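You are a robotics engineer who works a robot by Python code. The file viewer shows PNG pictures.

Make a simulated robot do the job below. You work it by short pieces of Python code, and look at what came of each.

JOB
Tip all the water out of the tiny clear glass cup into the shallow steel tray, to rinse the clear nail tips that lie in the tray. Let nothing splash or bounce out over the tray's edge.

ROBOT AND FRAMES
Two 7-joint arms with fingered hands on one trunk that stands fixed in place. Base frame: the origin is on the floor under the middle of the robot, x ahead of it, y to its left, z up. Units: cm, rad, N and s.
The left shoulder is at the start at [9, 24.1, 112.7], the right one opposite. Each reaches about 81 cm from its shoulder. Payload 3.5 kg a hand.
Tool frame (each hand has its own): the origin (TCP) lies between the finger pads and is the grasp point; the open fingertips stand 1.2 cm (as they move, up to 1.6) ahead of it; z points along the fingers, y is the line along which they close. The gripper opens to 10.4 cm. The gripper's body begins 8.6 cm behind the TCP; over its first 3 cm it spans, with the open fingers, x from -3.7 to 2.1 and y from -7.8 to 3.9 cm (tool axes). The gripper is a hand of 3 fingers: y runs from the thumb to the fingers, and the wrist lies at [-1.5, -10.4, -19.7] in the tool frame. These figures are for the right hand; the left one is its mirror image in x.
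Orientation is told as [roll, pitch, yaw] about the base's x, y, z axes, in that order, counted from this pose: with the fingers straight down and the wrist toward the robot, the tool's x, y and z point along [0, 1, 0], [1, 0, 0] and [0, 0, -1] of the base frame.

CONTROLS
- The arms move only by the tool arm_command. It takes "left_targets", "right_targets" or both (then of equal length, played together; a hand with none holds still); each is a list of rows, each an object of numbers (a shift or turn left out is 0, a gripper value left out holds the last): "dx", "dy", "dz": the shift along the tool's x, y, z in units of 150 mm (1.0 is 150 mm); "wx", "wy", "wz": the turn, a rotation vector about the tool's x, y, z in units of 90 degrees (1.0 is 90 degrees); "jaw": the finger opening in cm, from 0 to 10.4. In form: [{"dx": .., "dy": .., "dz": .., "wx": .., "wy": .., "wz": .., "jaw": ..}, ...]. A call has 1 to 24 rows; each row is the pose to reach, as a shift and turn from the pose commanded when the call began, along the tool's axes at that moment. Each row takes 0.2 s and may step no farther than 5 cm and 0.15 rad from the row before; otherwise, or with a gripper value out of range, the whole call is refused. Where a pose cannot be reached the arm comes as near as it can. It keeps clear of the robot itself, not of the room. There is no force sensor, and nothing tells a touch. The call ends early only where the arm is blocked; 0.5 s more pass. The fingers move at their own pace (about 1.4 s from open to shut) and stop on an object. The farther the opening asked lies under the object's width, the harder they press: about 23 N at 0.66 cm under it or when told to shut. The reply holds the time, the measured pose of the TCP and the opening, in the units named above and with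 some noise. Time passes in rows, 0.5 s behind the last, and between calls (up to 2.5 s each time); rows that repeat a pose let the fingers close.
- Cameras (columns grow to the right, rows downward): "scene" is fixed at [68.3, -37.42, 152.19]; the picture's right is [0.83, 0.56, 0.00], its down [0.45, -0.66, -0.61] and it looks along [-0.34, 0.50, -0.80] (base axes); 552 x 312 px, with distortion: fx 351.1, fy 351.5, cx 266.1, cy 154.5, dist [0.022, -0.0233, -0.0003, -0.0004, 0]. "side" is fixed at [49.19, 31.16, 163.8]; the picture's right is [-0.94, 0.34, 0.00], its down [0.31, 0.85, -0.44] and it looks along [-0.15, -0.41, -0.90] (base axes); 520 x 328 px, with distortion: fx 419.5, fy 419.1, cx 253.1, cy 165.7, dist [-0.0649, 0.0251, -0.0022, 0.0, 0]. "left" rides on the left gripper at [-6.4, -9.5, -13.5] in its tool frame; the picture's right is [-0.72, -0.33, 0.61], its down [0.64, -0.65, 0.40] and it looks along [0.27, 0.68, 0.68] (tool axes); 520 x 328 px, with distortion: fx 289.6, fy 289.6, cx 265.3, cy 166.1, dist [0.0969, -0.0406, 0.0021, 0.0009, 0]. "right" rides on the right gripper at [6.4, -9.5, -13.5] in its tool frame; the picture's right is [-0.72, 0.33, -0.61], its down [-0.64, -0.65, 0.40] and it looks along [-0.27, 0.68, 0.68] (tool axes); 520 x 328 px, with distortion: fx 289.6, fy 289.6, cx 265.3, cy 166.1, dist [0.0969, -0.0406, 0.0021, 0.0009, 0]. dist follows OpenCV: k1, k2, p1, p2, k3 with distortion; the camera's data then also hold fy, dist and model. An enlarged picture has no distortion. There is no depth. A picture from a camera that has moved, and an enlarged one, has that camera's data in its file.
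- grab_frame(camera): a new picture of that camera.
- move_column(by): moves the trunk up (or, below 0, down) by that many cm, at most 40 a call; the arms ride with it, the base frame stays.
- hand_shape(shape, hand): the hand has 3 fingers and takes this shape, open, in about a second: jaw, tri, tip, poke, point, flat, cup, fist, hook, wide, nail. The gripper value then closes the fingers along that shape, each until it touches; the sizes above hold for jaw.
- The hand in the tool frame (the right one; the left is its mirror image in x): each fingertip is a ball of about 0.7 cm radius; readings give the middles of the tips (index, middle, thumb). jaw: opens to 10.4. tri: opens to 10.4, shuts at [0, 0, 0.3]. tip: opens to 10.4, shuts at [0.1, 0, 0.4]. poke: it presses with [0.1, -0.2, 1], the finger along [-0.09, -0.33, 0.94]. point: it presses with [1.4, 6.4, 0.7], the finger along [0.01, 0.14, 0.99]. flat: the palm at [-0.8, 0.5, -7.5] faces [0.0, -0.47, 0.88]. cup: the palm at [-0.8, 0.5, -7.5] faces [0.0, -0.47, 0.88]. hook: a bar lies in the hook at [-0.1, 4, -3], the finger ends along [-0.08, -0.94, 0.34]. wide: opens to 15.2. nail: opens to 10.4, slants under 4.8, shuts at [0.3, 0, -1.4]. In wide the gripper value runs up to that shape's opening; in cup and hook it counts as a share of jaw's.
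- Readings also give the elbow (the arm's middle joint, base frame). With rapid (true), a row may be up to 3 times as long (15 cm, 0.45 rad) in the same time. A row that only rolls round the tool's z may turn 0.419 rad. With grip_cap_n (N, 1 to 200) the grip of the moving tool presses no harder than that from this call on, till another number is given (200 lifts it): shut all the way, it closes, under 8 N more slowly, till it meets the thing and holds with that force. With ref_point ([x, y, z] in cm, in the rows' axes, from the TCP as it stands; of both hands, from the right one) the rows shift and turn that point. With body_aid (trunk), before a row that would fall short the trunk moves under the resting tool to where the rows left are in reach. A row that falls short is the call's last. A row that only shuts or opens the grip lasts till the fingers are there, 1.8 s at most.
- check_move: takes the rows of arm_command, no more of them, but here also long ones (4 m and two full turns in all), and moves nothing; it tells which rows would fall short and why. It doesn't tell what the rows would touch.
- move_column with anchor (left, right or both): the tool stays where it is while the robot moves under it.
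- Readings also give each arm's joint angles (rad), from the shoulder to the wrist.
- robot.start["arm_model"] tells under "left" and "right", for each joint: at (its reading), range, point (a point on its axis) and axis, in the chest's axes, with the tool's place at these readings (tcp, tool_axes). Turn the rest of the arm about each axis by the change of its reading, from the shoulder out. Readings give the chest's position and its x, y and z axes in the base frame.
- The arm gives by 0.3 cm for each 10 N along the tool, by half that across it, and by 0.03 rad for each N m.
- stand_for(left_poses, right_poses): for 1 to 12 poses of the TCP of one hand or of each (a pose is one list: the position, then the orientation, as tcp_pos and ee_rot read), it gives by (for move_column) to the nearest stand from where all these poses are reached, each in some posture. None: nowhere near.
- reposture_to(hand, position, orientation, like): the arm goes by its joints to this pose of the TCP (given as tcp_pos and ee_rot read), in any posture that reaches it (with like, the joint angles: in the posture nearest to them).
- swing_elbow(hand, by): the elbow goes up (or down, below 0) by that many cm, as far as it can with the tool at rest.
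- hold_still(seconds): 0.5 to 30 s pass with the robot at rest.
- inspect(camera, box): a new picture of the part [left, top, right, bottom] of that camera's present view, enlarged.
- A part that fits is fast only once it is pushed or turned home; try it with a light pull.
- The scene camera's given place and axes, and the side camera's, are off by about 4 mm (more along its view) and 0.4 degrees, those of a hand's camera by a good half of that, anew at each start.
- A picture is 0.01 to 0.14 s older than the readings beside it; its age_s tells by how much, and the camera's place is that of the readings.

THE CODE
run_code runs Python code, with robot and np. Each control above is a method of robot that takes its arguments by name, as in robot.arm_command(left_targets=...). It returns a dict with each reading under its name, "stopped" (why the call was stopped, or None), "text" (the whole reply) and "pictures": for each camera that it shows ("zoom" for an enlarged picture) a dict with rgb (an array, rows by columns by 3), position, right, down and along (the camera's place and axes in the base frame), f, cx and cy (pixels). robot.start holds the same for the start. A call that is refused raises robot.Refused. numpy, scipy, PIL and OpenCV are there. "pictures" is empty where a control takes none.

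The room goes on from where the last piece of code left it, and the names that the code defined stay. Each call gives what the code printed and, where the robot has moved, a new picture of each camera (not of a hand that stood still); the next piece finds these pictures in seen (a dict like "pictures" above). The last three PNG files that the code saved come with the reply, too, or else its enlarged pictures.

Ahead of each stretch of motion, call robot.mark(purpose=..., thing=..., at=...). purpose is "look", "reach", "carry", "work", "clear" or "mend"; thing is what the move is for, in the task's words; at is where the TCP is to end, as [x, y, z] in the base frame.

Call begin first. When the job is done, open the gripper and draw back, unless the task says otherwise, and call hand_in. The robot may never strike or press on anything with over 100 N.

Request:
begin()

```text
The code runs in /workdir/runs/start0.
clock: 0.0
left_tcp_pos: [45.21, 24.15, 99.55]
left_ee_rot: [0.0, 0.0, 0.002]
left_grip_width: 10.36
left_shape: jaw
left_fingertips: [[-0.59, 5.82, 0.31], [1.09, 5.9, 0.36], [-0.01, -5.89, 0.29]]
left_joint angles: [1.152, 0.923, -0.564, 2.391, 1.016, -1.895, 1.012]
left_elbow: [26.22, 47.06, 103.36]
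right_tcp_pos: [51.59, -23.65, 102.11]
right_ee_rot: [0.0, 0.002, -0.002]
right_grip_width: 10.38
right_shape: jaw
right_fingertips: [[0.57, 5.78, 0.41], [-1.12, 5.9, 0.45], [0.01, -5.95, 0.24]]
right_joint angles: [1.934, 1.031, -1.443, 2.122, -1.929, 1.457, -2.046]
right_elbow: [26.74, -48.42, 116.12]
trunk travel left (down, up): [-22.5, 52.9]
chest position: [7.06, 0.13, 113.09]
chest axes: [[0.9807, 0.0004, -0.1953], [-0.0004, 1.0, 0.0], [0.1953, 0.0001, 0.9807]]
at 0 s; pictures: scene, right, left, side
```

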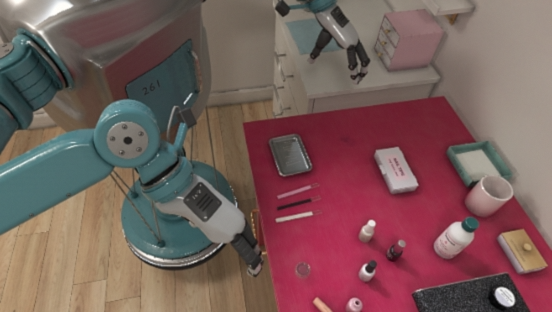

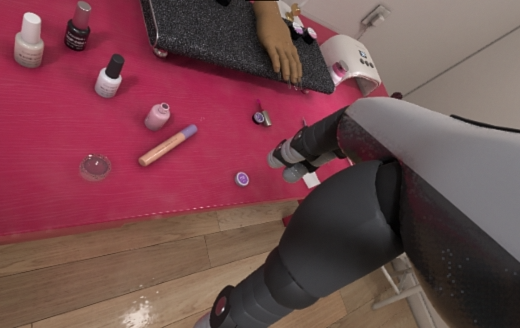

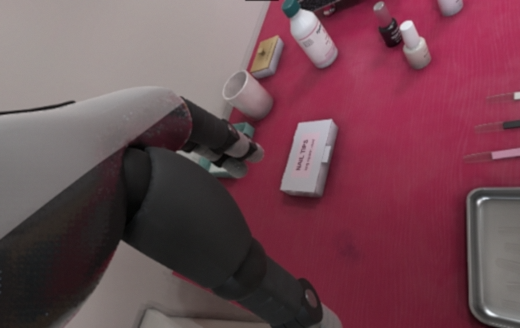

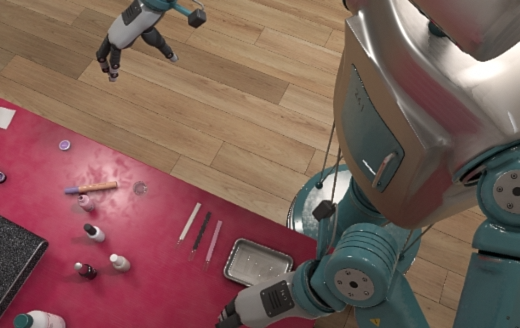

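```python
import numpy as np, cv2
from PIL import Image
print(robot.start.keys())
for k,v in robot.start['pictures'].items():
    print(k,{a:(b if a!='rgb' else b.shape) for a,b in v.items()})
print(robot.start['arm_model'])
Z={}
def zoom(cam,box,name):
    r=robot.inspect(camera=cam,box=box)
    p=r['pictures']['zoom']; Z[name]=p
    Image.fromarray(p['rgb']).save(name+'.png')
    print(name,p['rgb'].shape,{a:b for a,b in p.items() if a!='rgb'})
    return p
zoom('scene',[273,245,333,295],'sc_cup')
zoom('side',[110,165,170,215],'si_cup')
zoom('right',[65,140,125,190],'r_cup')
```

```text
dict_keys(['stopped', 'text', 'clock', 'left_tcp_pos', 'left_ee_rot', 'left_grip_width', 'left_shape', 'left_fingertips', 'left_joint angles', 'left_elbow', 'right_tcp_pos', 'right_ee_rot', 'right_grip_width', 'right_shape', 'right_fingertips', 'right_joint angles', 'right_elbow', 'trunk travel left (down, up)', 'chest position', 'chest axes', 'pictures', 'arm_model'])
scene {'position': array([ 68.3 , -37.42, 152.19]), 'right': array([0.8257, 0.5642, 0.    ]), 'down': array([ 0.4486, -0.6565, -0.6065]), 'along': array([-0.3422,  0.5007, -0.7951]), 'f': 351.1, 'cx': 266.1, 'cy': 154.5, 'fy': 351.5, 'dist': array([ 0.022 , -0.0233, -0.0003, -0.0004,  0.    ]), 'model': 'radial', 'age_s': 0.061, 'rgb': (312, 552, 3)}
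right {'position': array([ 41.97, -17.13, 115.47]), 'right': array([ 0.3283, -0.7192,  0.6124]), 'down': array([-0.6532, -0.6411, -0.4029]), 'along': array([ 0.6823, -0.2677, -0.6802]), 'f': 289.6, 'cx': 265.3, 'cy': 166.1, 'fy': 289.6, 'dist': array([ 0.0969, -0.0406,  0.0021,  0.0009,  0.    ]), 'model': 'radial', 'age_s': 0.047, 'rgb': (328, 520, 3)}
left {'position': array([ 35.76,  17.71, 113.15]), 'right': array([-0.3251, -0.7194, -0.6139]), 'down': array([-0.6538,  0.6399, -0.4038]), 'along': array([ 0.6833,  0.2701, -0.6783]), 'f': 289.6, 'cx': 265.3, 'cy': 166.1, 'fy': 289.6, 'dist': array([ 0.0969, -0.0406,  0.0021,  0.0009,  0.    ]), 'model': 'radial', 'age_s': 0.013, 'rgb': (328, 520, 3)}
side {'position': array([ 49.19,  31.16, 163.8 ]), 'right': array([-0.9406,  0.3396,  0.    ]), 'down': array([ 0.3054,  0.8461, -0.4369]), 'along': array([-0.1484, -0.4109, -0.8995]), 'f': 419.5, 'cx': 253.1, 'cy': 165.7, 'fy': 419.1, 'dist': array([-0.0649,  0.0251, -0.0022,  0.    ,  0.    ]), 'model': 'radial', 'age_s': 0.087, 'rgb': (328, 520, 3)}
{'left': {'at': [1.15279, 0.92345, -0.56392, 2.39162, 1.01543, -1.89613, 1.01229], 'range': [[-1.15192, 2.96706], [-0.40143, 2.56563], [-2.56563, 2.56563], [0.03491, 2.51327], [-2.86234, 2.86234], [-2.00713, 2.00713], [-3.00197, 3.00197]], 'point': [[2.0, 17.35, 0.0], [2.0, 24.05, 0.0], [6.99, 31.27, -2.22], [20.73, 47.18, -5.66], [24.21, 40.91, 0.35], [26.03, 25.7, 11.48], [30.13, 25.7, 7.82]], 'axis': [[0.0, -1.0, 0.0], [0.406, 0.0, 0.9139], [-0.5511, -0.7977, 0.2448], [0.3991, -0.5097, -0.7622], [-0.0962, 0.8034, -0.5877], [-0.5643, -0.5304, -0.6326], [-0.7462, -0.0002, 0.6658]], 'slides': [False, False, False, False, False, False, False], 'tcp': [40.12, 24.2, -5.83], 'tool_axes': [[-0.0005, 1.0, -0.0003], [0.9808, 0.0006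, 0.1952], [0.1952, -0.0002, -0.9808]]}, 'right': {'at': [1.93382, 1.03149, -1.44321, 2.12197, -1.92859, 1.45683, -2.04483], 'range': [[-1.15192, 2.96706], [-0.40143, 2.56563], [-2.56563, 2.56563], [0.03491, 2.51327], [-2.86234, 2.86234], [-2.00713, 2.00713], [-3.00197, 3.00197]], 'point': [[2.0, -17.35, 0.0], [2.0, -24.05, 0.0], [6.34, -31.82, 1.65], [18.64, -48.47, 6.71], [24.4, -41.93, 10.14], [31.74, -25.21, 15.12], [35.84, -25.21, 11.46]], 'axis': [[0.0, -1.0, 0.0], [0.3551, 0.0, -0.9348], [0.4801, -0.8581, 0.1823], [-0.4543, -0.0654, 0.8885], [0.3879, 0.8833, 0.2633], [-0.5921, 0.4578, -0.6632], [0.7459, -0.0003, -0.6661]], 'slides': [False, False, False, False, False, False, False], 'tcp': [45.83, -23.7, -2.19], 'tool_axes': [[0.0012, 1.0, 0.0008], [0.9808, -0.0013, 0.1948], [0.1948, 0.0006, -0.9808]]}}
sc_cup (315, 552, 3) {'position': array([ 68.3 , -37.42, 152.19]), 'right': array([0.8257, 0.5642, 0.    ]), 'down': array([ 0.4486, -0.6565, -0.6065]), 'along': array([-0.3422,  0.5007, -0.7951]), 'f': 2219.4, 'cx': 42.8, 'cy': -570.5, 'age_s': 0.061}
si_cup (327, 520, 3) {'position': array([ 49.19,  31.16, 163.8 ]), 'right': array([-0.9406,  0.3396,  0.    ]), 'down': array([ 0.3054,  0.8461, -0.4369]), 'along': array([-0.1484, -0.4109, -0.8995]), 'f': 2714.5, 'cx': 996.4, 'cy': 4.3, 'age_s': 0.087}
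r_cup (327, 520, 3) {'position': array([ 41.97, -17.13, 115.47]), 'right': array([ 0.3283, -0.7192,  0.6124]), 'down': array([-0.6532, -0.6411, -0.4029]), 'along': array([ 0.6823, -0.2677, -0.6802]), 'f': 1931.2, 'cx': 1364.7, 'cy': 171.8, 'age_s': 0.047}
at 0 s; pictures: sc_cup.png, si_cup.png, r_cup.png
```

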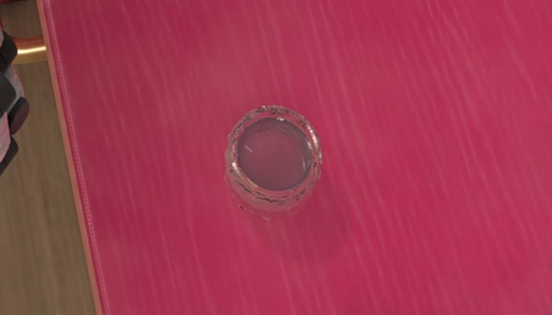

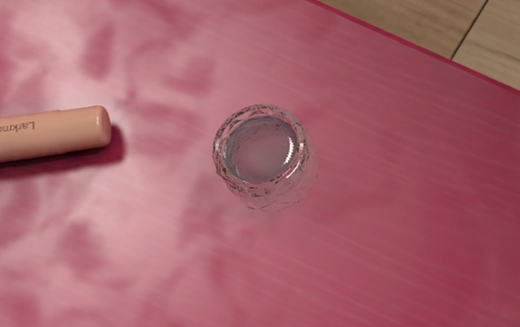

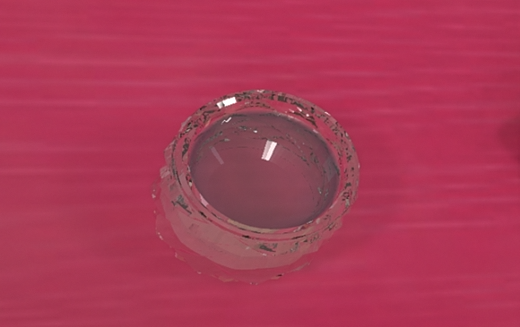

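```python
zoom('scene',[250,125,330,185],'sc_tray')
zoom('side',[210,228,305,298],'si_tray')
zoom('left',[380,170,520,328],'l_tray')
```

```text
sc_tray (315, 552, 3) {'position': array([ 68.3 , -37.42, 152.19]), 'right': array([0.8257, 0.5642, 0.    ]), 'down': array([ 0.4486, -0.6565, -0.6065]), 'along': array([-0.3422,  0.5007, -0.7951]), 'f': 1844.3, 'cx': 150.5, 'cy': 154.5, 'age_s': 0.061}
si_tray (327, 520, 3) {'position': array([ 49.19,  31.16, 163.8 ]), 'right': array([-0.9406,  0.3396,  0.    ]), 'down': array([ 0.3054,  0.8461, -0.4369]), 'along': array([-0.1484, -0.4109, -0.8995]), 'f': 1930.1, 'cx': 239.3, 'cy': -287.9, 'age_s': 0.087}
l_tray (327, 520, 3) {'position': array([ 35.76,  17.71, 113.15]), 'right': array([-0.3251, -0.7194, -0.6139]), 'down': array([-0.6538,  0.6399, -0.4038]), 'along': array([ 0.6833,  0.2701, -0.6783]), 'f': 621.9, 'cx': -33.7, 'cy': -7.2, 'age_s': 0.013}
at 0 s; pictures: sc_tray.png, si_tray.png, l_tray.png
```

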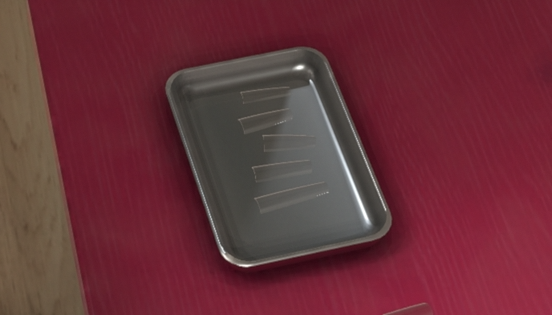

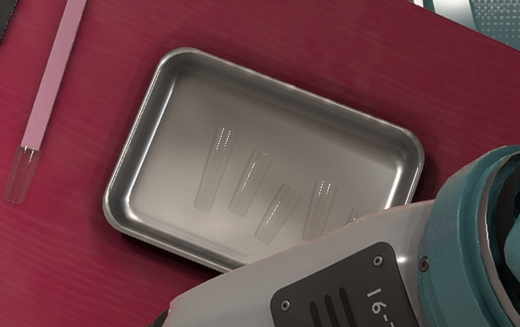

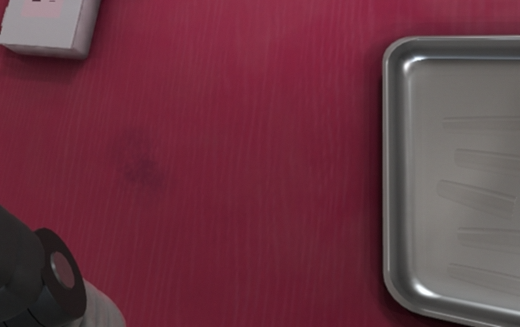

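```python
S=dict(robot.start['pictures'])
def ray(p,u,v):
    if 'dist' in p:
        K=np.array([[p['f'],0,p['cx']],[0,p.get('fy',p['f']),p['cy']],[0,0,1]])
        x,y=cv2.undistortPoints(np.array([[[u,v]]],float),K,np.array(p['dist'],float))[0,0]
    else:
        x,y=(u-p['cx'])/p['f'],(v-p['cy'])/p['f']
    d=p['along']+x*p['right']+y*p['down']
    return np.array(p['position'],float),d/np.linalg.norm(d)
def tri(*obs):
    A=np.zeros((3,3));b=np.zeros(3);rs=[]
    for p,u,v in obs:
        o,d=ray(p,u,v);M=np.eye(3)-np.outer(d,d);A+=M;b+=M@o;rs.append((o,M))
    X=np.linalg.solve(A,b)
    return X.round(2),[round(float(np.linalg.norm(M@(X-o))),2) for o,M in rs]
def onz(p,u,v,z):
    o,d=ray(p,u,v);return (o+d*(z-o[2])/d[2]).round(2)
def proj(p,X):
    X=np.atleast_2d(X)-p['position']
    c=np.stack([X@p['right'],X@p['down'],X@p['along']],1)
    if 'dist' in p:
        K=np.array([[p['f'],0,p['cx']],[0,p.get('fy',p['f']),p['cy']],[0,0,1]])
        return cv2.projectPoints(c.reshape(-1,1,3).astype(float),np.zeros(3),np.zeros(3),K,np.array(p['dist'],float))[0][:,0]
    return np.stack([p['cx']+p['f']*c[:,0]/c[:,2],p['cy']+p['f']*c[:,1]/c[:,2]],1)
print('cup rim',tri((Z['sc_cup'],274,152),(Z['si_cup'],260,148),(Z['r_cup'],265,166)))
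print(tri((Z['sc_cup'],274,152),(Z['si_cup'],260,148)))
print(tri((Z['sc_cup'],274,152),(Z['r_cup'],265,166)))
print(tri((Z['r_cup'],265,166),(Z['si_cup'],260,148)))
# tray corners
print(tri((Z['sc_tray'],229,262),(Z['si_tray'],174,50)))
print(tri((Z['sc_tray'],388,232),(Z['si_tray'],106,224)))
print(tri((Z['sc_tray'],169,76),(Z['si_tray'],419,139)))
print(tri((Z['sc_tray'],388,232),(Z['l_tray'],390,43)))
print(tri((Z['sc_tray'],320,51),(Z['l_tray'],390,43)))
for n,(cam,box) in {'sc_big':('scene',[230,180,430,312]),'si_big':('side',[40,120,240,290]),'r_big':('right',[0,0,300,260])}.items(): zoom(cam,box,n)
```

```text
cup rim (array([ 60.31, -11.64,  77.8 ]), [0.29, 0.35, 0.23])
(array([ 60.34, -11.51,  78.04]), [0.28, 0.28])
(array([ 60.05, -11.79,  78.23]), [0.14, 0.14])
(array([ 60.64, -11.81,  77.13]), [0.12, 0.12])
(array([43.24,  6.66, 77.06]), [0.36, 0.36])
(array([48.64, 13.  , 76.51]), [0.36, 0.36])
(array([34.35, 14.44, 77.59]), [0.27, 0.27])
(array([48.61, 12.34, 77.48]), [0.09, 0.09])
(array([44.22, 13.33, 87.59]), [0.96, 0.96])
sc_big (315, 552, 3) {'position': array([ 68.3 , -37.42, 152.19]), 'right': array([0.8257, 0.5642, 0.    ]), 'down': array([ 0.4486, -0.6565, -0.6065]), 'along': array([-0.3422,  0.5007, -0.7951]), 'f': 840.6, 'cx': 123.5, 'cy': -61.0, 'age_s': 0.061}
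si_big (327, 520, 3) {'position': array([ 49.19,  31.16, 163.8 ]), 'right': array([-0.9406,  0.3396,  0.    ]), 'down': array([ 0.3054,  0.8461, -0.4369]), 'along': array([-0.1484, -0.4109, -0.8995]), 'f': 790.6, 'cx': 477.5, 'cy': 87.0, 'age_s': 0.087}
r_big (327, 520, 3) {'position': array([ 41.97, -17.13, 115.47]), 'right': array([ 0.3283, -0.7192,  0.6124]), 'down': array([-0.6532, -0.6411, -0.4029]), 'along': array([ 0.6823, -0.2677, -0.6802]), 'f': 372.0, 'cx': 331.1, 'cy': 208.2, 'age_s': 0.047}
at 0 s; pictures: sc_big.png, si_big.png, r_big.png
```

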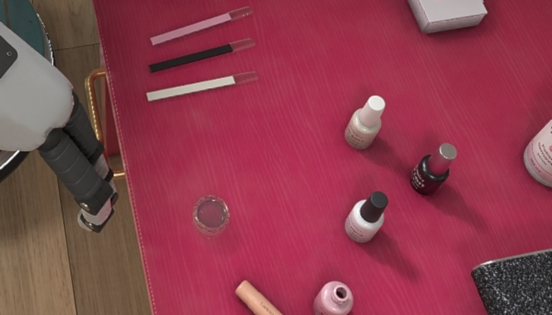

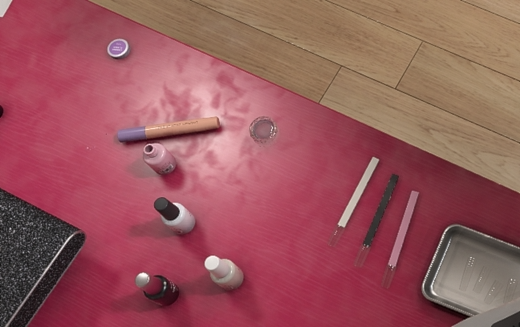

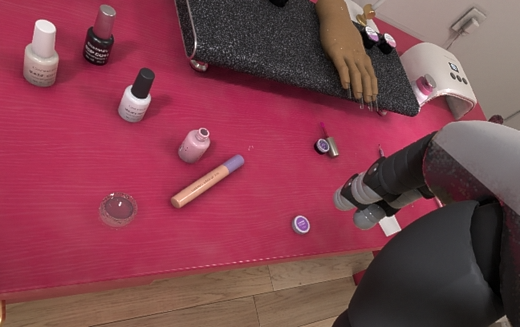

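```python
zoom('scene',[265,175,335,230],'sc_st')
zoom('side',[165,195,245,275],'si_st')
zoom('left',[440,80,520,170],'l_st')
```

```text
sc_st (315, 552, 3) {'position': array([ 68.3 , -37.42, 152.19]), 'right': array([0.8257, 0.5642, 0.    ]), 'down': array([ 0.4486, -0.6565, -0.6065]), 'along': array([-0.3422,  0.5007, -0.7951]), 'f': 2013.0, 'cx': 81.5, 'cy': -117.6, 'age_s': 0.061}
si_st (327, 520, 3) {'position': array([ 49.19,  31.16, 163.8 ]), 'right': array([-0.9406,  0.3396,  0.    ]), 'down': array([ 0.3054,  0.8461, -0.4369]), 'along': array([-0.1484, -0.4109, -0.8995]), 'f': 1694.4, 'cx': 455.6, 'cy': -118.6, 'age_s': 0.087}
l_st (327, 520, 3) {'position': array([ 35.76,  17.71, 113.15]), 'right': array([-0.3251, -0.7194, -0.6139]), 'down': array([-0.6538,  0.6399, -0.4038]), 'along': array([ 0.6833,  0.2701, -0.6783]), 'f': 1088.2, 'cx': -448.8, 'cy': 313.8, 'age_s': 0.013}
at 0 s; pictures: sc_st.png, si_st.png, l_st.png
```

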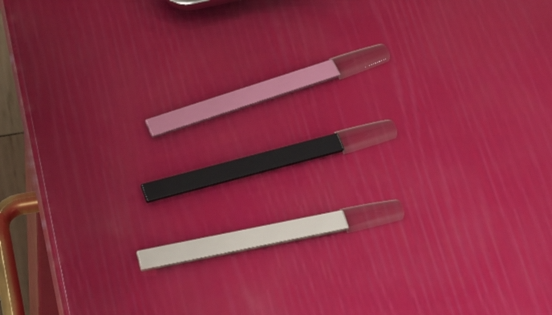

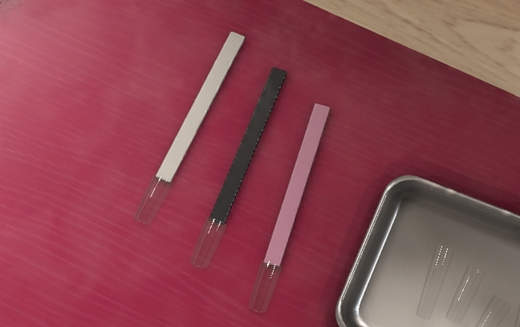

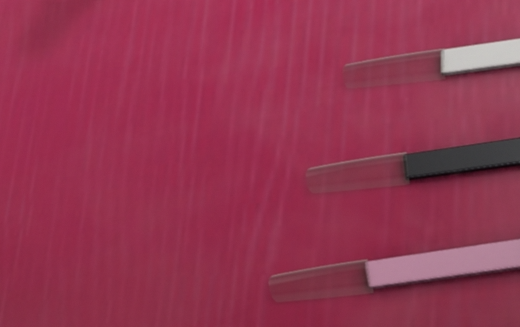

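```python
print(tri((Z['sc_st'],336,68),(Z['si_st'],272,263),(Z['l_st'],369,274)))
print(tri((Z['sc_st'],339,142),(Z['si_st'],218,220),(Z['l_st'],408,166)))
print(tri((Z['sc_st'],346,220),(Z['si_st'],164,179),(Z['l_st'],444,61)))
print(tri((Z['sc_st'],149,127),(Z['si_st'],322,105)))
print(tri((Z['sc_st'],145,192),(Z['si_st'],280,69)))
print(tri((Z['sc_st'],139,259),(Z['si_st'],237,34)))
zoom('scene',[300,210,430,312],'sc_b')
zoom('side',[50,135,170,285],'si_b')
zoom('right',[0,0,260,200],'r_b')
```

```text
(array([50.95,  8.29, 76.21]), [0.2, 0.35, 0.23])
(array([52.95,  5.15, 76.18]), [0.22, 0.36, 0.23])
(array([55.04,  2.05, 76.17]), [0.19, 0.36, 0.24])
(array([45.81,  1.18, 76.07]), [0.29, 0.29])
(array([47.36, -1.56, 76.02]), [0.26, 0.26])
(array([48.94, -4.33, 76.05]), [0.31, 0.31])
sc_b (315, 552, 3) {'position': array([ 68.3 , -37.42, 152.19]), 'right': array([0.8257, 0.5642, 0.    ]), 'down': array([ 0.4486, -0.6565, -0.6065]), 'along': array([-0.3422,  0.5007, -0.7951]), 'f': 1086.8, 'cx': -29.3, 'cy': -171.2, 'age_s': 0.061}
si_b (327, 520, 3) {'position': array([ 49.19,  31.16, 163.8 ]), 'right': array([-0.9406,  0.3396,  0.    ]), 'down': array([ 0.3054,  0.8461, -0.4369]), 'along': array([-0.1484, -0.4109, -0.8995]), 'f': 896.8, 'cx': 570.5, 'cy': 66.1, 'age_s': 0.087}
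r_b (327, 520, 3) {'position': array([ 41.97, -17.13, 115.47]), 'right': array([ 0.3283, -0.7192,  0.6124]), 'down': array([-0.6532, -0.6411, -0.4029]), 'along': array([ 0.6823, -0.2677, -0.6802]), 'f': 483.4, 'cx': 430.3, 'cy': 270.9, 'age_s': 0.047}
at 0 s; pictures: sc_b.png, si_b.png, r_b.png
```

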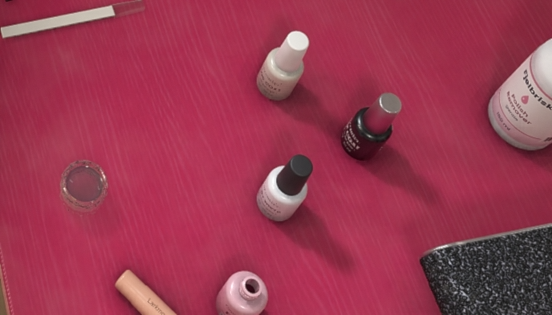

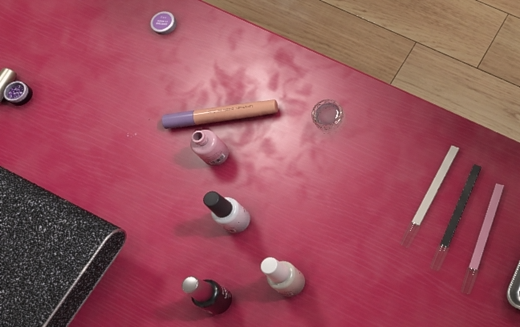

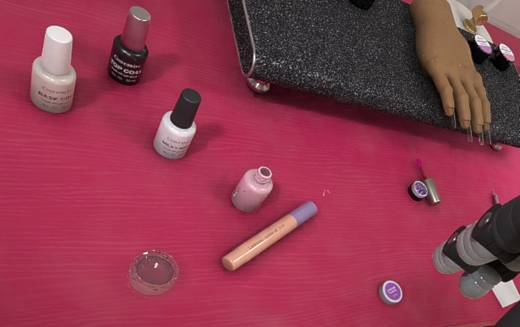

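```python
zoom('left',[350,0,480,80],'l_b')
zoom('right',[0,0,140,105],'r_b2')
zoom('scene',[345,210,420,290],'sc_b2')
```

```text
l_b (327, 520, 3) {'position': array([ 35.76,  17.71, 113.15]), 'right': array([-0.3251, -0.7194, -0.6139]), 'down': array([-0.6538,  0.6399, -0.4038]), 'along': array([ 0.6833,  0.2701, -0.6783]), 'f': 1207.2, 'cx': -340.0, 'cy': 672.9, 'age_s': 0.013}
r_b2 (327, 520, 3) {'position': array([ 41.97, -17.13, 115.47]), 'right': array([ 0.3283, -0.7192,  0.6124]), 'down': array([-0.6532, -0.6411, -0.4029]), 'along': array([ 0.6823, -0.2677, -0.6802]), 'f': 928.1, 'cx': 826.0, 'cy': 515.5, 'age_s': 0.047}
sc_b2 (315, 552, 3) {'position': array([ 68.3 , -37.42, 152.19]), 'right': array([0.8257, 0.5642, 0.    ]), 'down': array([ 0.4486, -0.6565, -0.6065]), 'along': array([-0.3422,  0.5007, -0.7951]), 'f': 1385.6, 'cx': -182.1, 'cy': -218.3, 'age_s': 0.061}
at 0 s; pictures: l_b.png, r_b2.png, sc_b2.png
```

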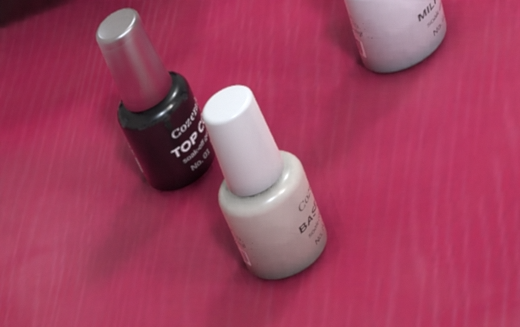

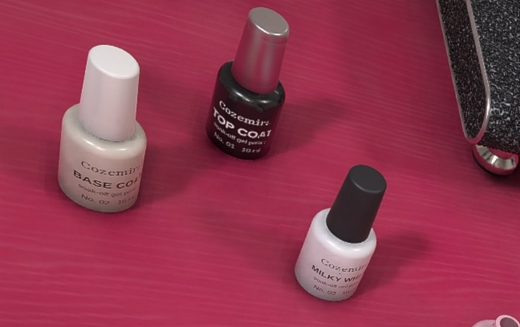

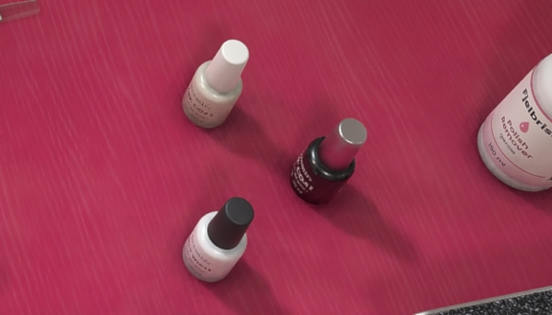

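```python
from scipy.optimize import least_squares
from scipy.spatial.transform import Rotation as Rot
cam_of=lambda n:{'sc':'scene','si':'side','r':'right','l':'left'}[n.split('_')[0]]
pts={
 'pinkA':[('sc_st',336,68),('si_st',272,263),('l_st',369,274)],
 'blackA':[('sc_st',339,142),('si_st',218,220),('l_st',408,166)],
 'whiteA':[('sc_st',346,220),('si_st',164,179),('l_st',444,61)],
 'pinkB':[('sc_st',149,127),('si_st',322,105)],
 'blackB':[('sc_st',145,192),('si_st',280,69)],
 'whiteB':[('sc_st',139,259),('si_st',237,34)],
 'base':[('sc_b2',235,53),('si_b',269,265.5),('r_b2',114,61),('l_b',228,104)],
 'top':[('sc_b2',352,131),('si_b',190,285),('r_b2',269,21),('l_b',118,25)],
 'milky':[('sc_b2',239,211),('si_b',211,199),('r_b2',368,179)],
 'pinkb':[('sc_b',252,286),('si_b',198,136),('r_b',265,172.5)],
 'cup':[('sc_cup',274,152),('si_cup',260,148),('r_cup',265,166)],
 'pot':[('si_b',163,21),('r_b',392,291)],
}
cams=['scene','side','right','left']
def corr(p,c):
    q=dict(p);R=Rot.from_rotvec(c[3:]).as_matrix()
    q['position']=p['position']+c[:3]
    for k in('right','down','along'):q[k]=R@p[k]
    return q
X0=np.array([tri(*[(Z[n],u,v) for n,u,v in o])[0] for o in pts.values()])
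def res(x):
    C=x[:24].reshape(4,6);X=x[24:].reshape(-1,3);r=[]
    for i,o in enumerate(pts.values()):
        for n,u,v in o:
            q=corr(Z[n],C[cams.index(cam_of(n))]);r+=list((proj(q,X[i])[0]-[u,v])/1.3)
    for i,s in enumerate([1,1,.55,.55]):
        r+=list(C[i,:3]/(0.3*s))+list(C[i,3:]/(np.radians(.3)*s))
    r+=list((X[:6,2]-X[:6,2].mean())/0.05)
    return np.array(r)
sol=least_squares(res,np.r_[np.zeros(24),X0.ravel()],x_scale='jac')
CC=dict(zip(cams,sol.x[:24].reshape(4,6)))
for k in CC:print(k,CC[k][:3].round(2),np.degrees(CC[k][3:]).round(2))
for k,X in zip(pts,sol.x[24:].reshape(-1,3)):print(k,X.round(2))
print(sol.cost,np.abs(sol.fun).max())
cov=np.linalg.inv(sol.jac.T@sol.jac);print(np.sqrt(np.diag(cov))[24:].reshape(-1,3).round(2)[[0,10]])
ZC=lambda n:corr(Z[n],CC[cam_of(n)])
```

```text
scene [ 0.07 -0.1  -0.04] [-0.04 -0.16  0.2 ]
side [-0.07 -0.12 -0.06] [-0.18  0.15 -0.04]
right [0.08 0.03 0.16] [ 0.07 -0.13 -0.07]
left [-0.08  0.03 -0.13] [ 0.07  0.1  -0.03]
pinkA [50.85  8.11 75.97]
blackA [52.86  4.96 75.97]
whiteA [54.95  1.84 75.96]
pinkB [45.72  0.85 75.99]
blackB [47.29 -1.89 75.98]
whiteB [48.85 -4.65 75.99]
base [67.98  3.48 82.95]
top [74.95  2.8  82.94]
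milky [71.81 -4.57 82.95]
pinkb [ 72.55 -12.4   80.82]
cup [ 60.29 -11.82  78.15]
pot [ 74.98 -29.51  76.8 ]
5.92097379729813 0.9751319606553361
[[0.15 0.14 0.31]
 [0.17 0.14 0.29]]
at 0 s; pictures: none, as the robot has not moved
```

```python
def overlay(p,curves,name,scale=2):
    im=cv2.resize(np.ascontiguousarray(p['rgb']),None,fx=scale,fy=scale,interpolation=cv2.INTER_CUBIC)
    for P,col in curves:
        uv=(proj(p,P)+0.5)*scale-0.5
        for a in uv: cv2.circle(im,(int(round(a[0])),int(round(a[1]))),1,col,-1)
    Image.fromarray(im).save(name+'.png');return im
def circ(c,r,n=40):
    t=np.linspace(0,2*np.pi,n,endpoint=False);return np.array(c)+np.stack([r*np.cos(t),r*np.sin(t),0*t],1)
cc=np.array([60.29,-11.82])
for n in['sc_cup','si_cup','r_cup']:
    overlay(ZC(n),[(circ([*cc,78.15],1.6),(0,255,0)),(circ([*cc,75.7],1.4),(0,255,255))],'o_'+n)
```

```text
at 0 s; pictures: o_sc_cup.png, o_si_cup.png, o_r_cup.png
```

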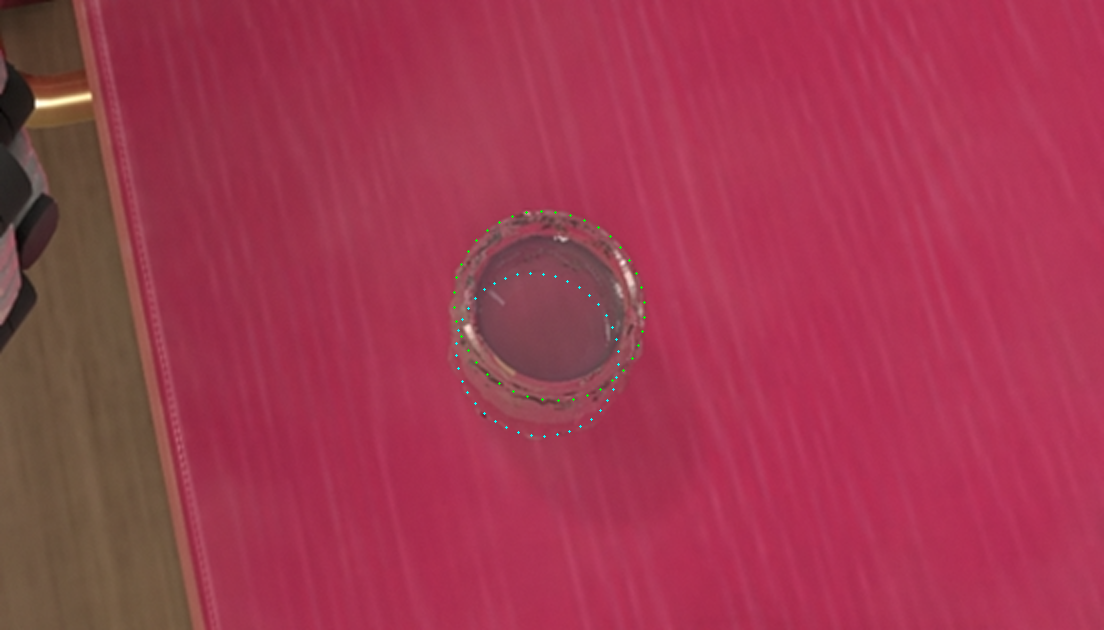

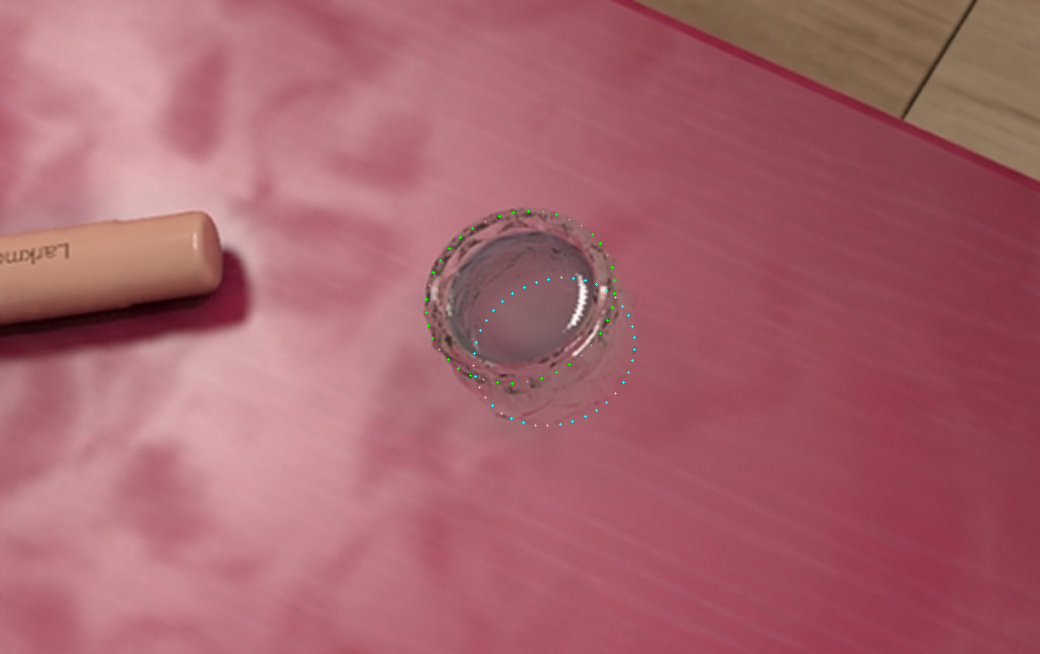

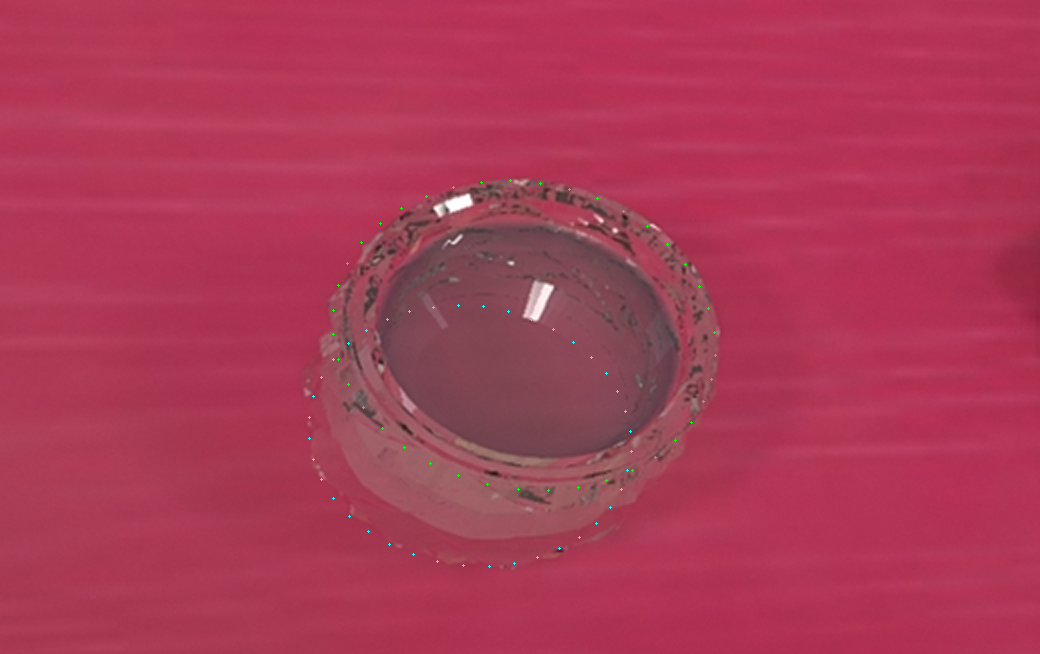

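```python
def rrect(c,ang,L,W,r,z,n=120):
    P=[]
    for (sx,sy,a0) in[(1,1,0),(-1,1,90),(-1,-1,180),(1,-1,270)]:
        for a in np.radians(np.linspace(a0,a0+90,8)):
            P.append([sx*(L/2-r)+r*np.cos(a),sy*(W/2-r)+r*np.sin(a)])
    P=np.array(P+[P[0]]);s=np.r_[0,np.cumsum(np.linalg.norm(np.diff(P,axis=0),axis=1))]
    t=np.linspace(0,s[-1],n);P=np.stack([np.interp(t,s,P[:,0]),np.interp(t,s,P[:,1])],1)
    R=np.array([[np.cos(ang),-np.sin(ang)],[np.sin(ang),np.cos(ang)]])
    return np.c_[P@R.T+c,np.full(n,z)]
edge={'sc_tray':[(165,88),(190,165),(216,245),(245,267),(300,255),(372,241),(391,220),(360,140),(329,62),(303,47),(240,58),(180,70)],
'si_tray':[(160,63),(130,138),(104,203),(118,231),(200,263),(195,47),(300,87),(405,128),(425,157),(413,196)],
'l_tray':[(383,70),(383,170),(384,270),(420,36),(500,36),(430,315)]}
def rs(x):
    P=rrect(x[:2],x[2],x[3],x[4],x[5],x[6],3000);r=[]
    for n,e in edge.items():
        uv=proj(ZC(n),P)
        for a in e:r.append(np.linalg.norm(uv-a,axis=1).min())
    return np.array(r)
s=least_squares(rs,[41.5,13.3,np.radians(138),13,9,1.3,77],diff_step=1e-3);T=s.x;print(T.round(2),np.degrees(T[2]),s.fun.round(1))
def ortho(p,z,x0=15,x1=100,y0=-45,y1=50,k=9):
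    ys=np.arange(y1,y0,-1/k);xs=np.arange(x1,x0,-1/k);Y,X=np.meshgrid(ys,xs)
    uv=proj(p,np.stack([X.ravel(),Y.ravel(),np.full(X.size,z)],1)).reshape(*X.shape,2).astype(np.float32)
    im=cv2.remap(np.ascontiguousarray(p['rgb']),uv[...,0],uv[...,1],cv2.INTER_CUBIC)
    for x in range(20,x1,10):
        cv2.line(im,(0,int((x1-x)*k)),(im.shape[1],int((x1-x)*k)),(255,255,0),1);cv2.putText(im,str(x),(2,int((x1-x)*k)-2),0,.5,(255,255,255))
    for y in range(-40,y1,10):
        cv2.line(im,(int((y1-y)*k),0),(int((y1-y)*k),im.shape[0]),(255,255,0),1);cv2.putText(im,str(y),(int((y1-y)*k)+2,14),0,.5,(255,255,255))
    return im
Image.fromarray(ortho(corr(S['scene'],CC['scene']),75.7)).save('or1.png')
Image.fromarray(ortho(corr(S['side'],CC['side']),75.7)).save('or2.png')
overlay(ZC('sc_tray'),[(rrect(T[:2],*T[2:]),(0,255,0))],'o_tray');
```

```text
[41.33 13.31  2.42 12.8   8.9   1.2  77.04] 138.8313989533019 [0.2 0.2 1.  0.4 0.3 1.  1.  0.2 0.6 0.6 1.5 1.4 0.2 1.4 0.7 2.4 1.5 0.2
 0.2 1.1 0.6 0.3 0.2 0.4 1.7 1.2 0.9 1.7]
at 0 s; pictures: or1.png, or2.png, o_tray.png
```

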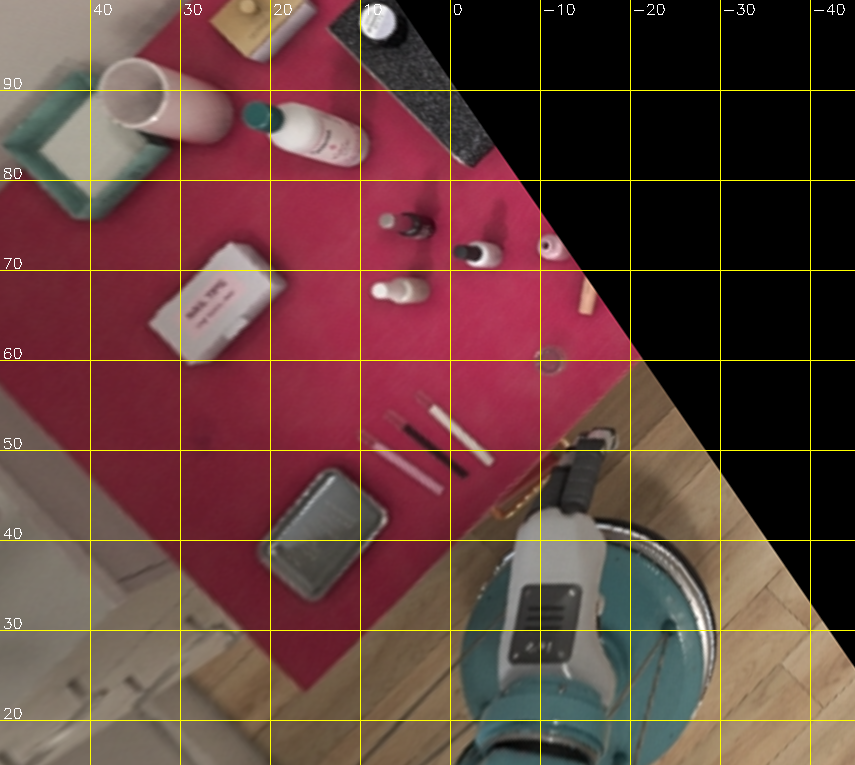

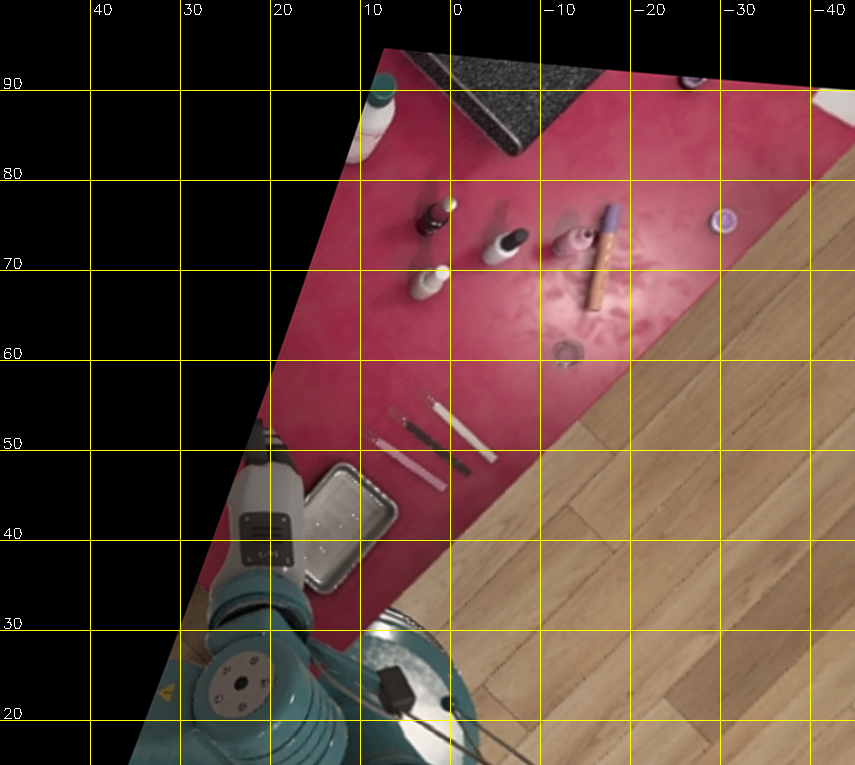

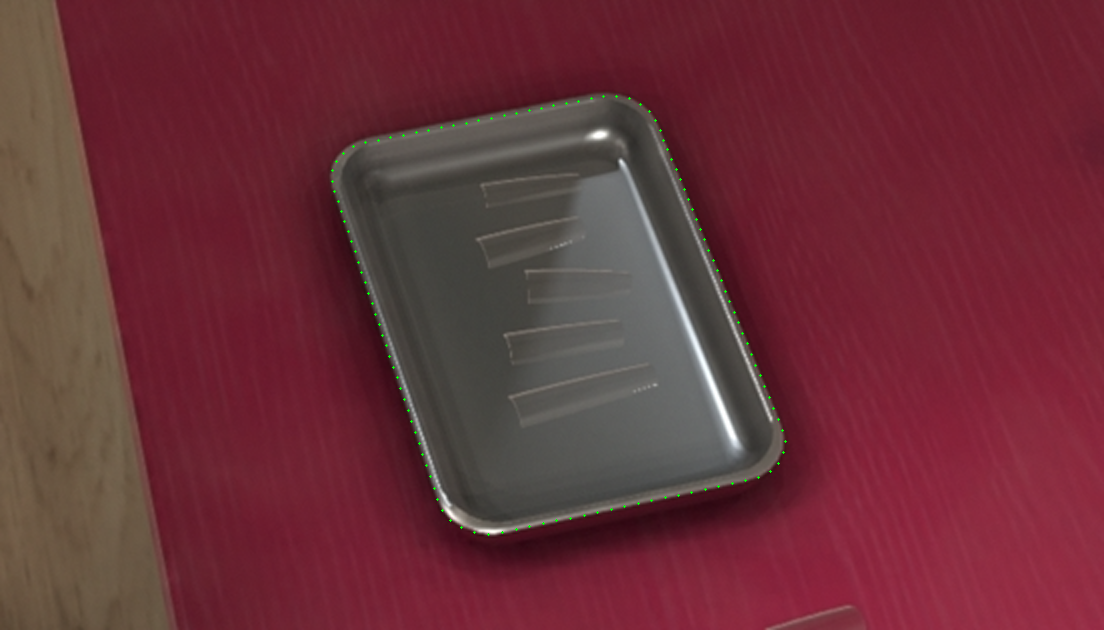

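```python
R0=np.array([[0,1,0],[1,0,0],[0,0,-1]],float).T
def Rrpy(r):return Rot.from_euler('xyz',r).as_matrix()@R0
def Rd(roll,pitch,yaw):return Rrpy(np.radians([roll,pitch,yaw]))
def rpy(R):return Rot.from_matrix(R@R0.T).as_euler('xyz')
cmd=[np.array(robot.start['right_tcp_pos'],float),Rrpy(robot.start['right_ee_rot'])]
def rows(poses,base=None):
    p0,Rb=base or cmd;out=[]
    for q in poses:
        d=Rb.T@(q[0]-p0)/15;w=Rot.from_matrix(Rb.T@q[1]).as_rotvec()/(np.pi/2)
        r=dict(zip(['dx','dy','dz','wx','wy','wz'],map(float,[*d,*w])))
        if len(q)>2 and q[2] is not None:r['jaw']=float(q[2])
        out.append(r)
    return out
TZ=75.7
for yaw0,yaw1 in[(20,20),(35,35),(30,49),(49,49),(40,65)]:
    P=[(np.array([60.3,-11.8,84]),Rd(-35,0,yaw0)),(np.array([60.3,-11.8,77.4]),Rd(-35,0,yaw0)),(np.array([60.3,-11.8,81]),Rd(-35,0,yaw0)),
       (np.array([40.5,14.3,81]),Rd(-35,0,yaw1)),(np.array([41,14,80]),Rd(0,0,yaw1)),(np.array([41,14,80]),Rd(40,0,yaw1)),(np.array([41.5,13,80]),Rd(75,0,yaw1))]
    r=robot.check_move(right_targets=rows(P));print(yaw0,yaw1,r['text'],'\n')
print(r.keys())
```

```text
20 20 right hand would fall short: row 4 (row 4: joint 2, 5 at its end (1 is at the shoulder); short by 2.0 cm and 0.0 rad; another posture of the arm reaches the last pose; with body_aid the robot looks for a place from which the rows are in reach)
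right fingertips at the last pose, as now bent (base frame): [[46.8, 15.4, 80.4], [47.0, 15.1, 78.7], [35.9, 11.1, 79.8]] 

35 35 right hand would fall short: row 7 (row 7: joint 7 at its end (1 is at the shoulder); short by 0.1 cm and 0.052 rad; another posture of the arm reaches the last pose; with body_aid the robot looks for a place from which the rows are in reach)
right fingertips at the last pose, as now bent (base frame): [[46.0, 16.6, 80.4], [46.2, 16.4, 78.7], [36.5, 9.7, 79.8]] 

30 49 right hand would fall short: row 7 (row 7: joint 7 at its end (1 is at the shoulder); short by 0.7 cm and 0.314 rad; another posture of the arm reaches the last pose; with body_aid the robot looks for a place from which the rows are in reach)
right fingertips at the last pose, as now bent (base frame): [[44.9, 17.6, 80.4], [45.3, 17.5, 78.7], [37.5, 8.6, 79.8]] 

49 49 right hand would fall short: row 7 (row 7: joint 7 at its end (1 is at the shoulder); short by 0.6 cm and 0.332 rad; another posture of the arm reaches the last pose; with body_aid the robot looks for a place from which the rows are in reach)
right fingertips at the last pose, as now bent (base frame): [[44.9, 17.6, 80.4], [45.3, 17.5, 78.7], [37.5, 8.6, 79.8]] 

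40 65 right hand would fall short: row 6, 7 (row 6: joint 7 at its end (1 is at the shoulder); short by 0.0 cm and 0.175 rad; another posture of the arm reaches the last pose; with body_aid the robot looks for a place from which the rows are in reach)
right fingertips at the last pose, as now bent (base frame): [[43.5, 18.4, 80.4], [43.9, 18.3, 78.7], [38.8, 7.7, 79.8]] 

dict_keys(['stopped', 'text', 'right hand would fall short', 'right fingertips at the last pose, as now bent (base frame)', 'pictures'])
at 0 s; pictures: scene, side
```

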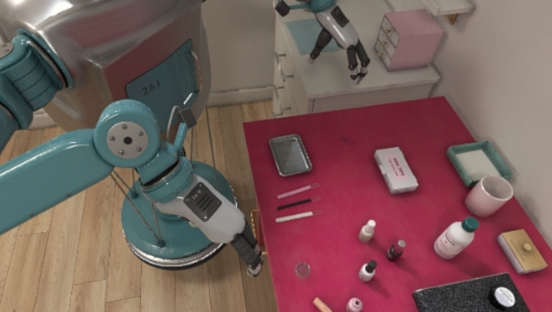

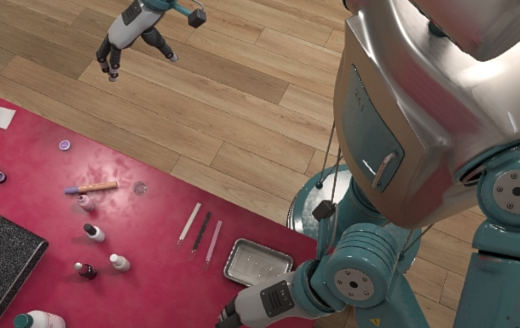

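```python
AM=robot.start['arm_model']
CH=[np.array(robot.start['chest position']),np.array(robot.start['chest axes']).T]
def fk(q,hand='right',ch=None):
    m=AM[hand];cp,cR=ch or CH
    R=np.eye(3);t=np.zeros(3);J=[]
    for i in range(7):
        a=np.array(m['axis'][i]);a=a/np.linalg.norm(a);p=np.array(m['point'][i])
        J.append(cp+cR@(R@p+t))
        Ri=Rot.from_rotvec(a*(q[i]-m['at'][i])).as_matrix()
        t=R@(p-Ri@p)+t;R=R@Ri
    return cp+cR@(R@np.array(m['tcp'])+t),cR@R@np.array(m['tool_axes']).T,np.array(J)
def ik(p,R,q0,hand='right',ch=None,w=0.3,wm=0.0):
    lim=np.array(AM[hand]['range']);mid=lim.mean(1);hw=(lim[:,1]-lim[:,0])/2
    def f(q):
        a,b,_=fk(q,hand,ch)
        return np.r_[(a-p)*3,Rot.from_matrix(R.T@b).as_rotvec()*60,w*(q-q0),wm*((q-mid)/hw)**5]
    s=least_squares(f,np.clip(q0,lim[:,0]+1e-3,lim[:,1]-1e-3),bounds=(lim[:,0],lim[:,1]))
    return s.x,np.linalg.norm(s.fun[:6]),np.minimum(s.x-lim[:,0],lim[:,1]-s.x)
qR=np.array(robot.start['right_joint angles'])
print(fk(qR))
np.set_printoptions(suppress=True,linewidth=170,precision=2)
def test(P,q=None,hand='right',ch=None,pr=True):
    q=np.array(robot.start[hand+'_joint angles']) if q is None else q
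    mm=9
    for p,R in P:
        q,e,m=ik(p,R,q,hand,ch,wm=0.6);J=fk(q,hand,ch)[2];mm=min(mm,m.min()-e)
        if pr:print(q,'err %.2f'%e,'marg %.2f j%d'%(m.min(),m.argmin()+1),'elb',J[3].round(0),'wr',J[5].round(0))
    return mm
for yaw0,yaw1,yaw2 in[(20,35,20),(30,49,10)]:
    P=[(np.array([60.3,-11.8,84]),Rd(-35,0,yaw0)),(np.array([60.3,-11.8,77.4]),Rd(-35,0,yaw0)),
       (np.array([40.5,14.3,81]),Rd(-35,0,yaw1)),(np.array([41,14,80]),Rd(0,0,yaw1)),(np.array([41,14,80]),Rd(40,0,(yaw1+yaw2)/2)),(np.array([41.5,13,80]),Rd(75,0,yaw2))]
    test(P);print()
```

```text
(array([ 51.59468699, -23.54141546, 102.00831057]), array([[-3.65504733e-04,  9.99915966e-01,  1.36264170e-04],
       [ 1.00000095e+00,  4.10177021e-04, -4.04738687e-04],
       [-4.33960118e-04,  1.36890962e-04, -9.99915227e-01]]), array([[  9.02834   , -17.2192    , 112.6994    ],
       [  9.03102   , -23.9192    , 112.6994    ],
       [ 13.61622517, -31.68502145, 113.47140851],
       [ 26.6811289 , -48.323115  , 116.03584349],
       [ 32.99294515, -41.77716055, 118.27711512],
       [ 41.14707807, -25.04946247, 121.73073928],
       [ 44.45598776, -25.04821496, 117.3427857 ]]))
[ 1.8   0.29 -2.    1.65 -2.45  1.36 -2.05] err 0.00 marg 0.41 j5 elb [ 39. -30. 112.] wr [ 47.  -6. 101.]
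[ 1.7   0.22 -2.11  1.53 -2.53  1.26 -1.95] err 0.01 marg 0.33 j5 elb [ 39. -28. 109.] wr [47. -6. 94.]
[ 1.46 -0.4  -1.87  1.5  -2.61  1.77 -2.  ] err 0.03 marg 0.00 j2 elb [ 34. -10. 104.] wr [26. 17. 98.]
[ 1.54 -0.03 -1.81  1.77 -2.49  1.23 -1.73] err 0.00 marg 0.37 j2 elb [ 38. -20. 105.] wr [ 33.   7. 100.]
[ 1.13  0.32 -1.49  1.81 -2.52  0.72 -1.76] err 0.01 marg 0.34 j5 elb [ 33. -31.  95.] wr [38. -3. 94.]
[ 0.92  0.43 -1.48  1.63 -2.18  0.   -1.91] err 0.00 marg 0.68 j5 elb [ 28. -34.  91.] wr [38. -9. 84.]

[ 1.8   0.38 -2.    1.73 -2.53  1.24 -2.16] err 0.01 marg 0.33 j5 elb [ 38. -33. 112.] wr [ 46.  -8. 101.]
[ 1.71  0.3  -2.12  1.61 -2.63  1.16 -2.04] err 0.01 marg 0.23 j5 elb [ 38. -31. 109.] wr [46. -8. 94.]
[ 1.59 -0.33 -1.95  1.67 -2.59  1.58 -2.02] err 0.02 marg 0.07 j2 elb [ 36. -12. 107.] wr [26. 13. 98.]
[ 1.56  0.03 -1.81  1.77 -2.42  1.04 -1.99] err 0.00 marg 0.43 j2 elb [ 38. -22. 106.] wr [ 35.   5. 100.]
[ 1.14  0.32 -1.49  1.8  -2.46  0.7  -1.83] err 0.01 marg 0.40 j5 elb [ 33. -31.  96.] wr [39. -3. 94.]
[ 0.45  0.3  -0.97  1.74 -2.4   0.29 -2.1 ] err 0.01 marg 0.47 j5 elb [ 18. -31.  85.] wr [35. -8. 84.]
at 0 s; pictures: none, as the robot has not moved
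```

```python
def cand(y0,y1,y2,al,end):
    P=[(np.array([58,-14,90]),Rd(-al*.7,0,y0*.7)),(np.array([60.3,-11.8,84]),Rd(-al,0,y0)),(np.array([60.3,-11.8,77.4]),Rd(-al,0,y0)),(np.array([60.3,-11.8,81]),Rd(-al,0,y0))]
    for s in(.33,.66,1):P.append((np.array([60.3,-11.8,81])*(1-s)+s*np.array([40.3,15.2,80]),Rd(-al,0,y0+(y1-y0)*s)))
    for s in np.linspace(0,1,9)[1:]:P.append((np.array([40.3,15.2,80])*(1-s)+s*np.array([41,13.5,80]),Rd(-al+(end+al)*s,0,y1+(y2-y1)*s)))
    for s in np.linspace(1,0,5)[1:]:P.append((np.array([40.3,15.2,81])*(1-s)+s*np.array([41,13.5,80]),Rd(-al+(end+al)*s,0,y1+(y2-y1)*s)))
    return P
for c in[(25,25,25,35,80),(30,30,30,35,80),(35,35,35,35,80),(30,35,25,35,80),(30,40,20,35,85),(30,45,20,35,85),(30,30,30,30,80),(25,25,25,30,85),(30,40,25,40,85),(30,50,20,40,85)]:
    r=robot.check_move(right_targets=rows(cand(*c)));print(c,r['right hand would fall short'])
```

```text
(25, 25, 25, 35, 80) row 7, 19 (row 7: joint 2, 5 at its end (1 is at the shoulder); short by 2.0 cm and 0.0 rad; no clear posture reaches the last pose from here; it does with the tool turned by [0.244, 0.105, 0.0] rad about the base axes; with body_aid the robot looks for a place from which the rows are in reach)
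(30, 30, 30, 35, 80) row 7 (row 7: joint 2, 5 at its end (1 is at the shoulder); short by 0.7 cm and 0.0 rad; no clear posture reaches the last pose from here; it does with the tool turned by [0.087, 0.227, -0.105] rad about the base axes; with body_aid the robot looks for a place from which the rows are in reach)
(35, 35, 35, 35, 80) row 15 (row 15: joint 7 at its end (1 is at the shoulder); short by 0.1 cm and 0.14 rad; another posture of the arm reaches the last pose; with body_aid the robot looks for a place from which the rows are in reach)
Traceback (most recent call last):
  File "code12", line 9, in <module>
    r=robot.check_move(right_targets=rows(cand(*c)));print(c,r['right hand would fall short'])
                                                             ~^^^^^^^^^^^^^^^^^^^^^^^^^^^^^^^
KeyError: 'right hand would fall short'
at 0 s; pictures: scene, side
```

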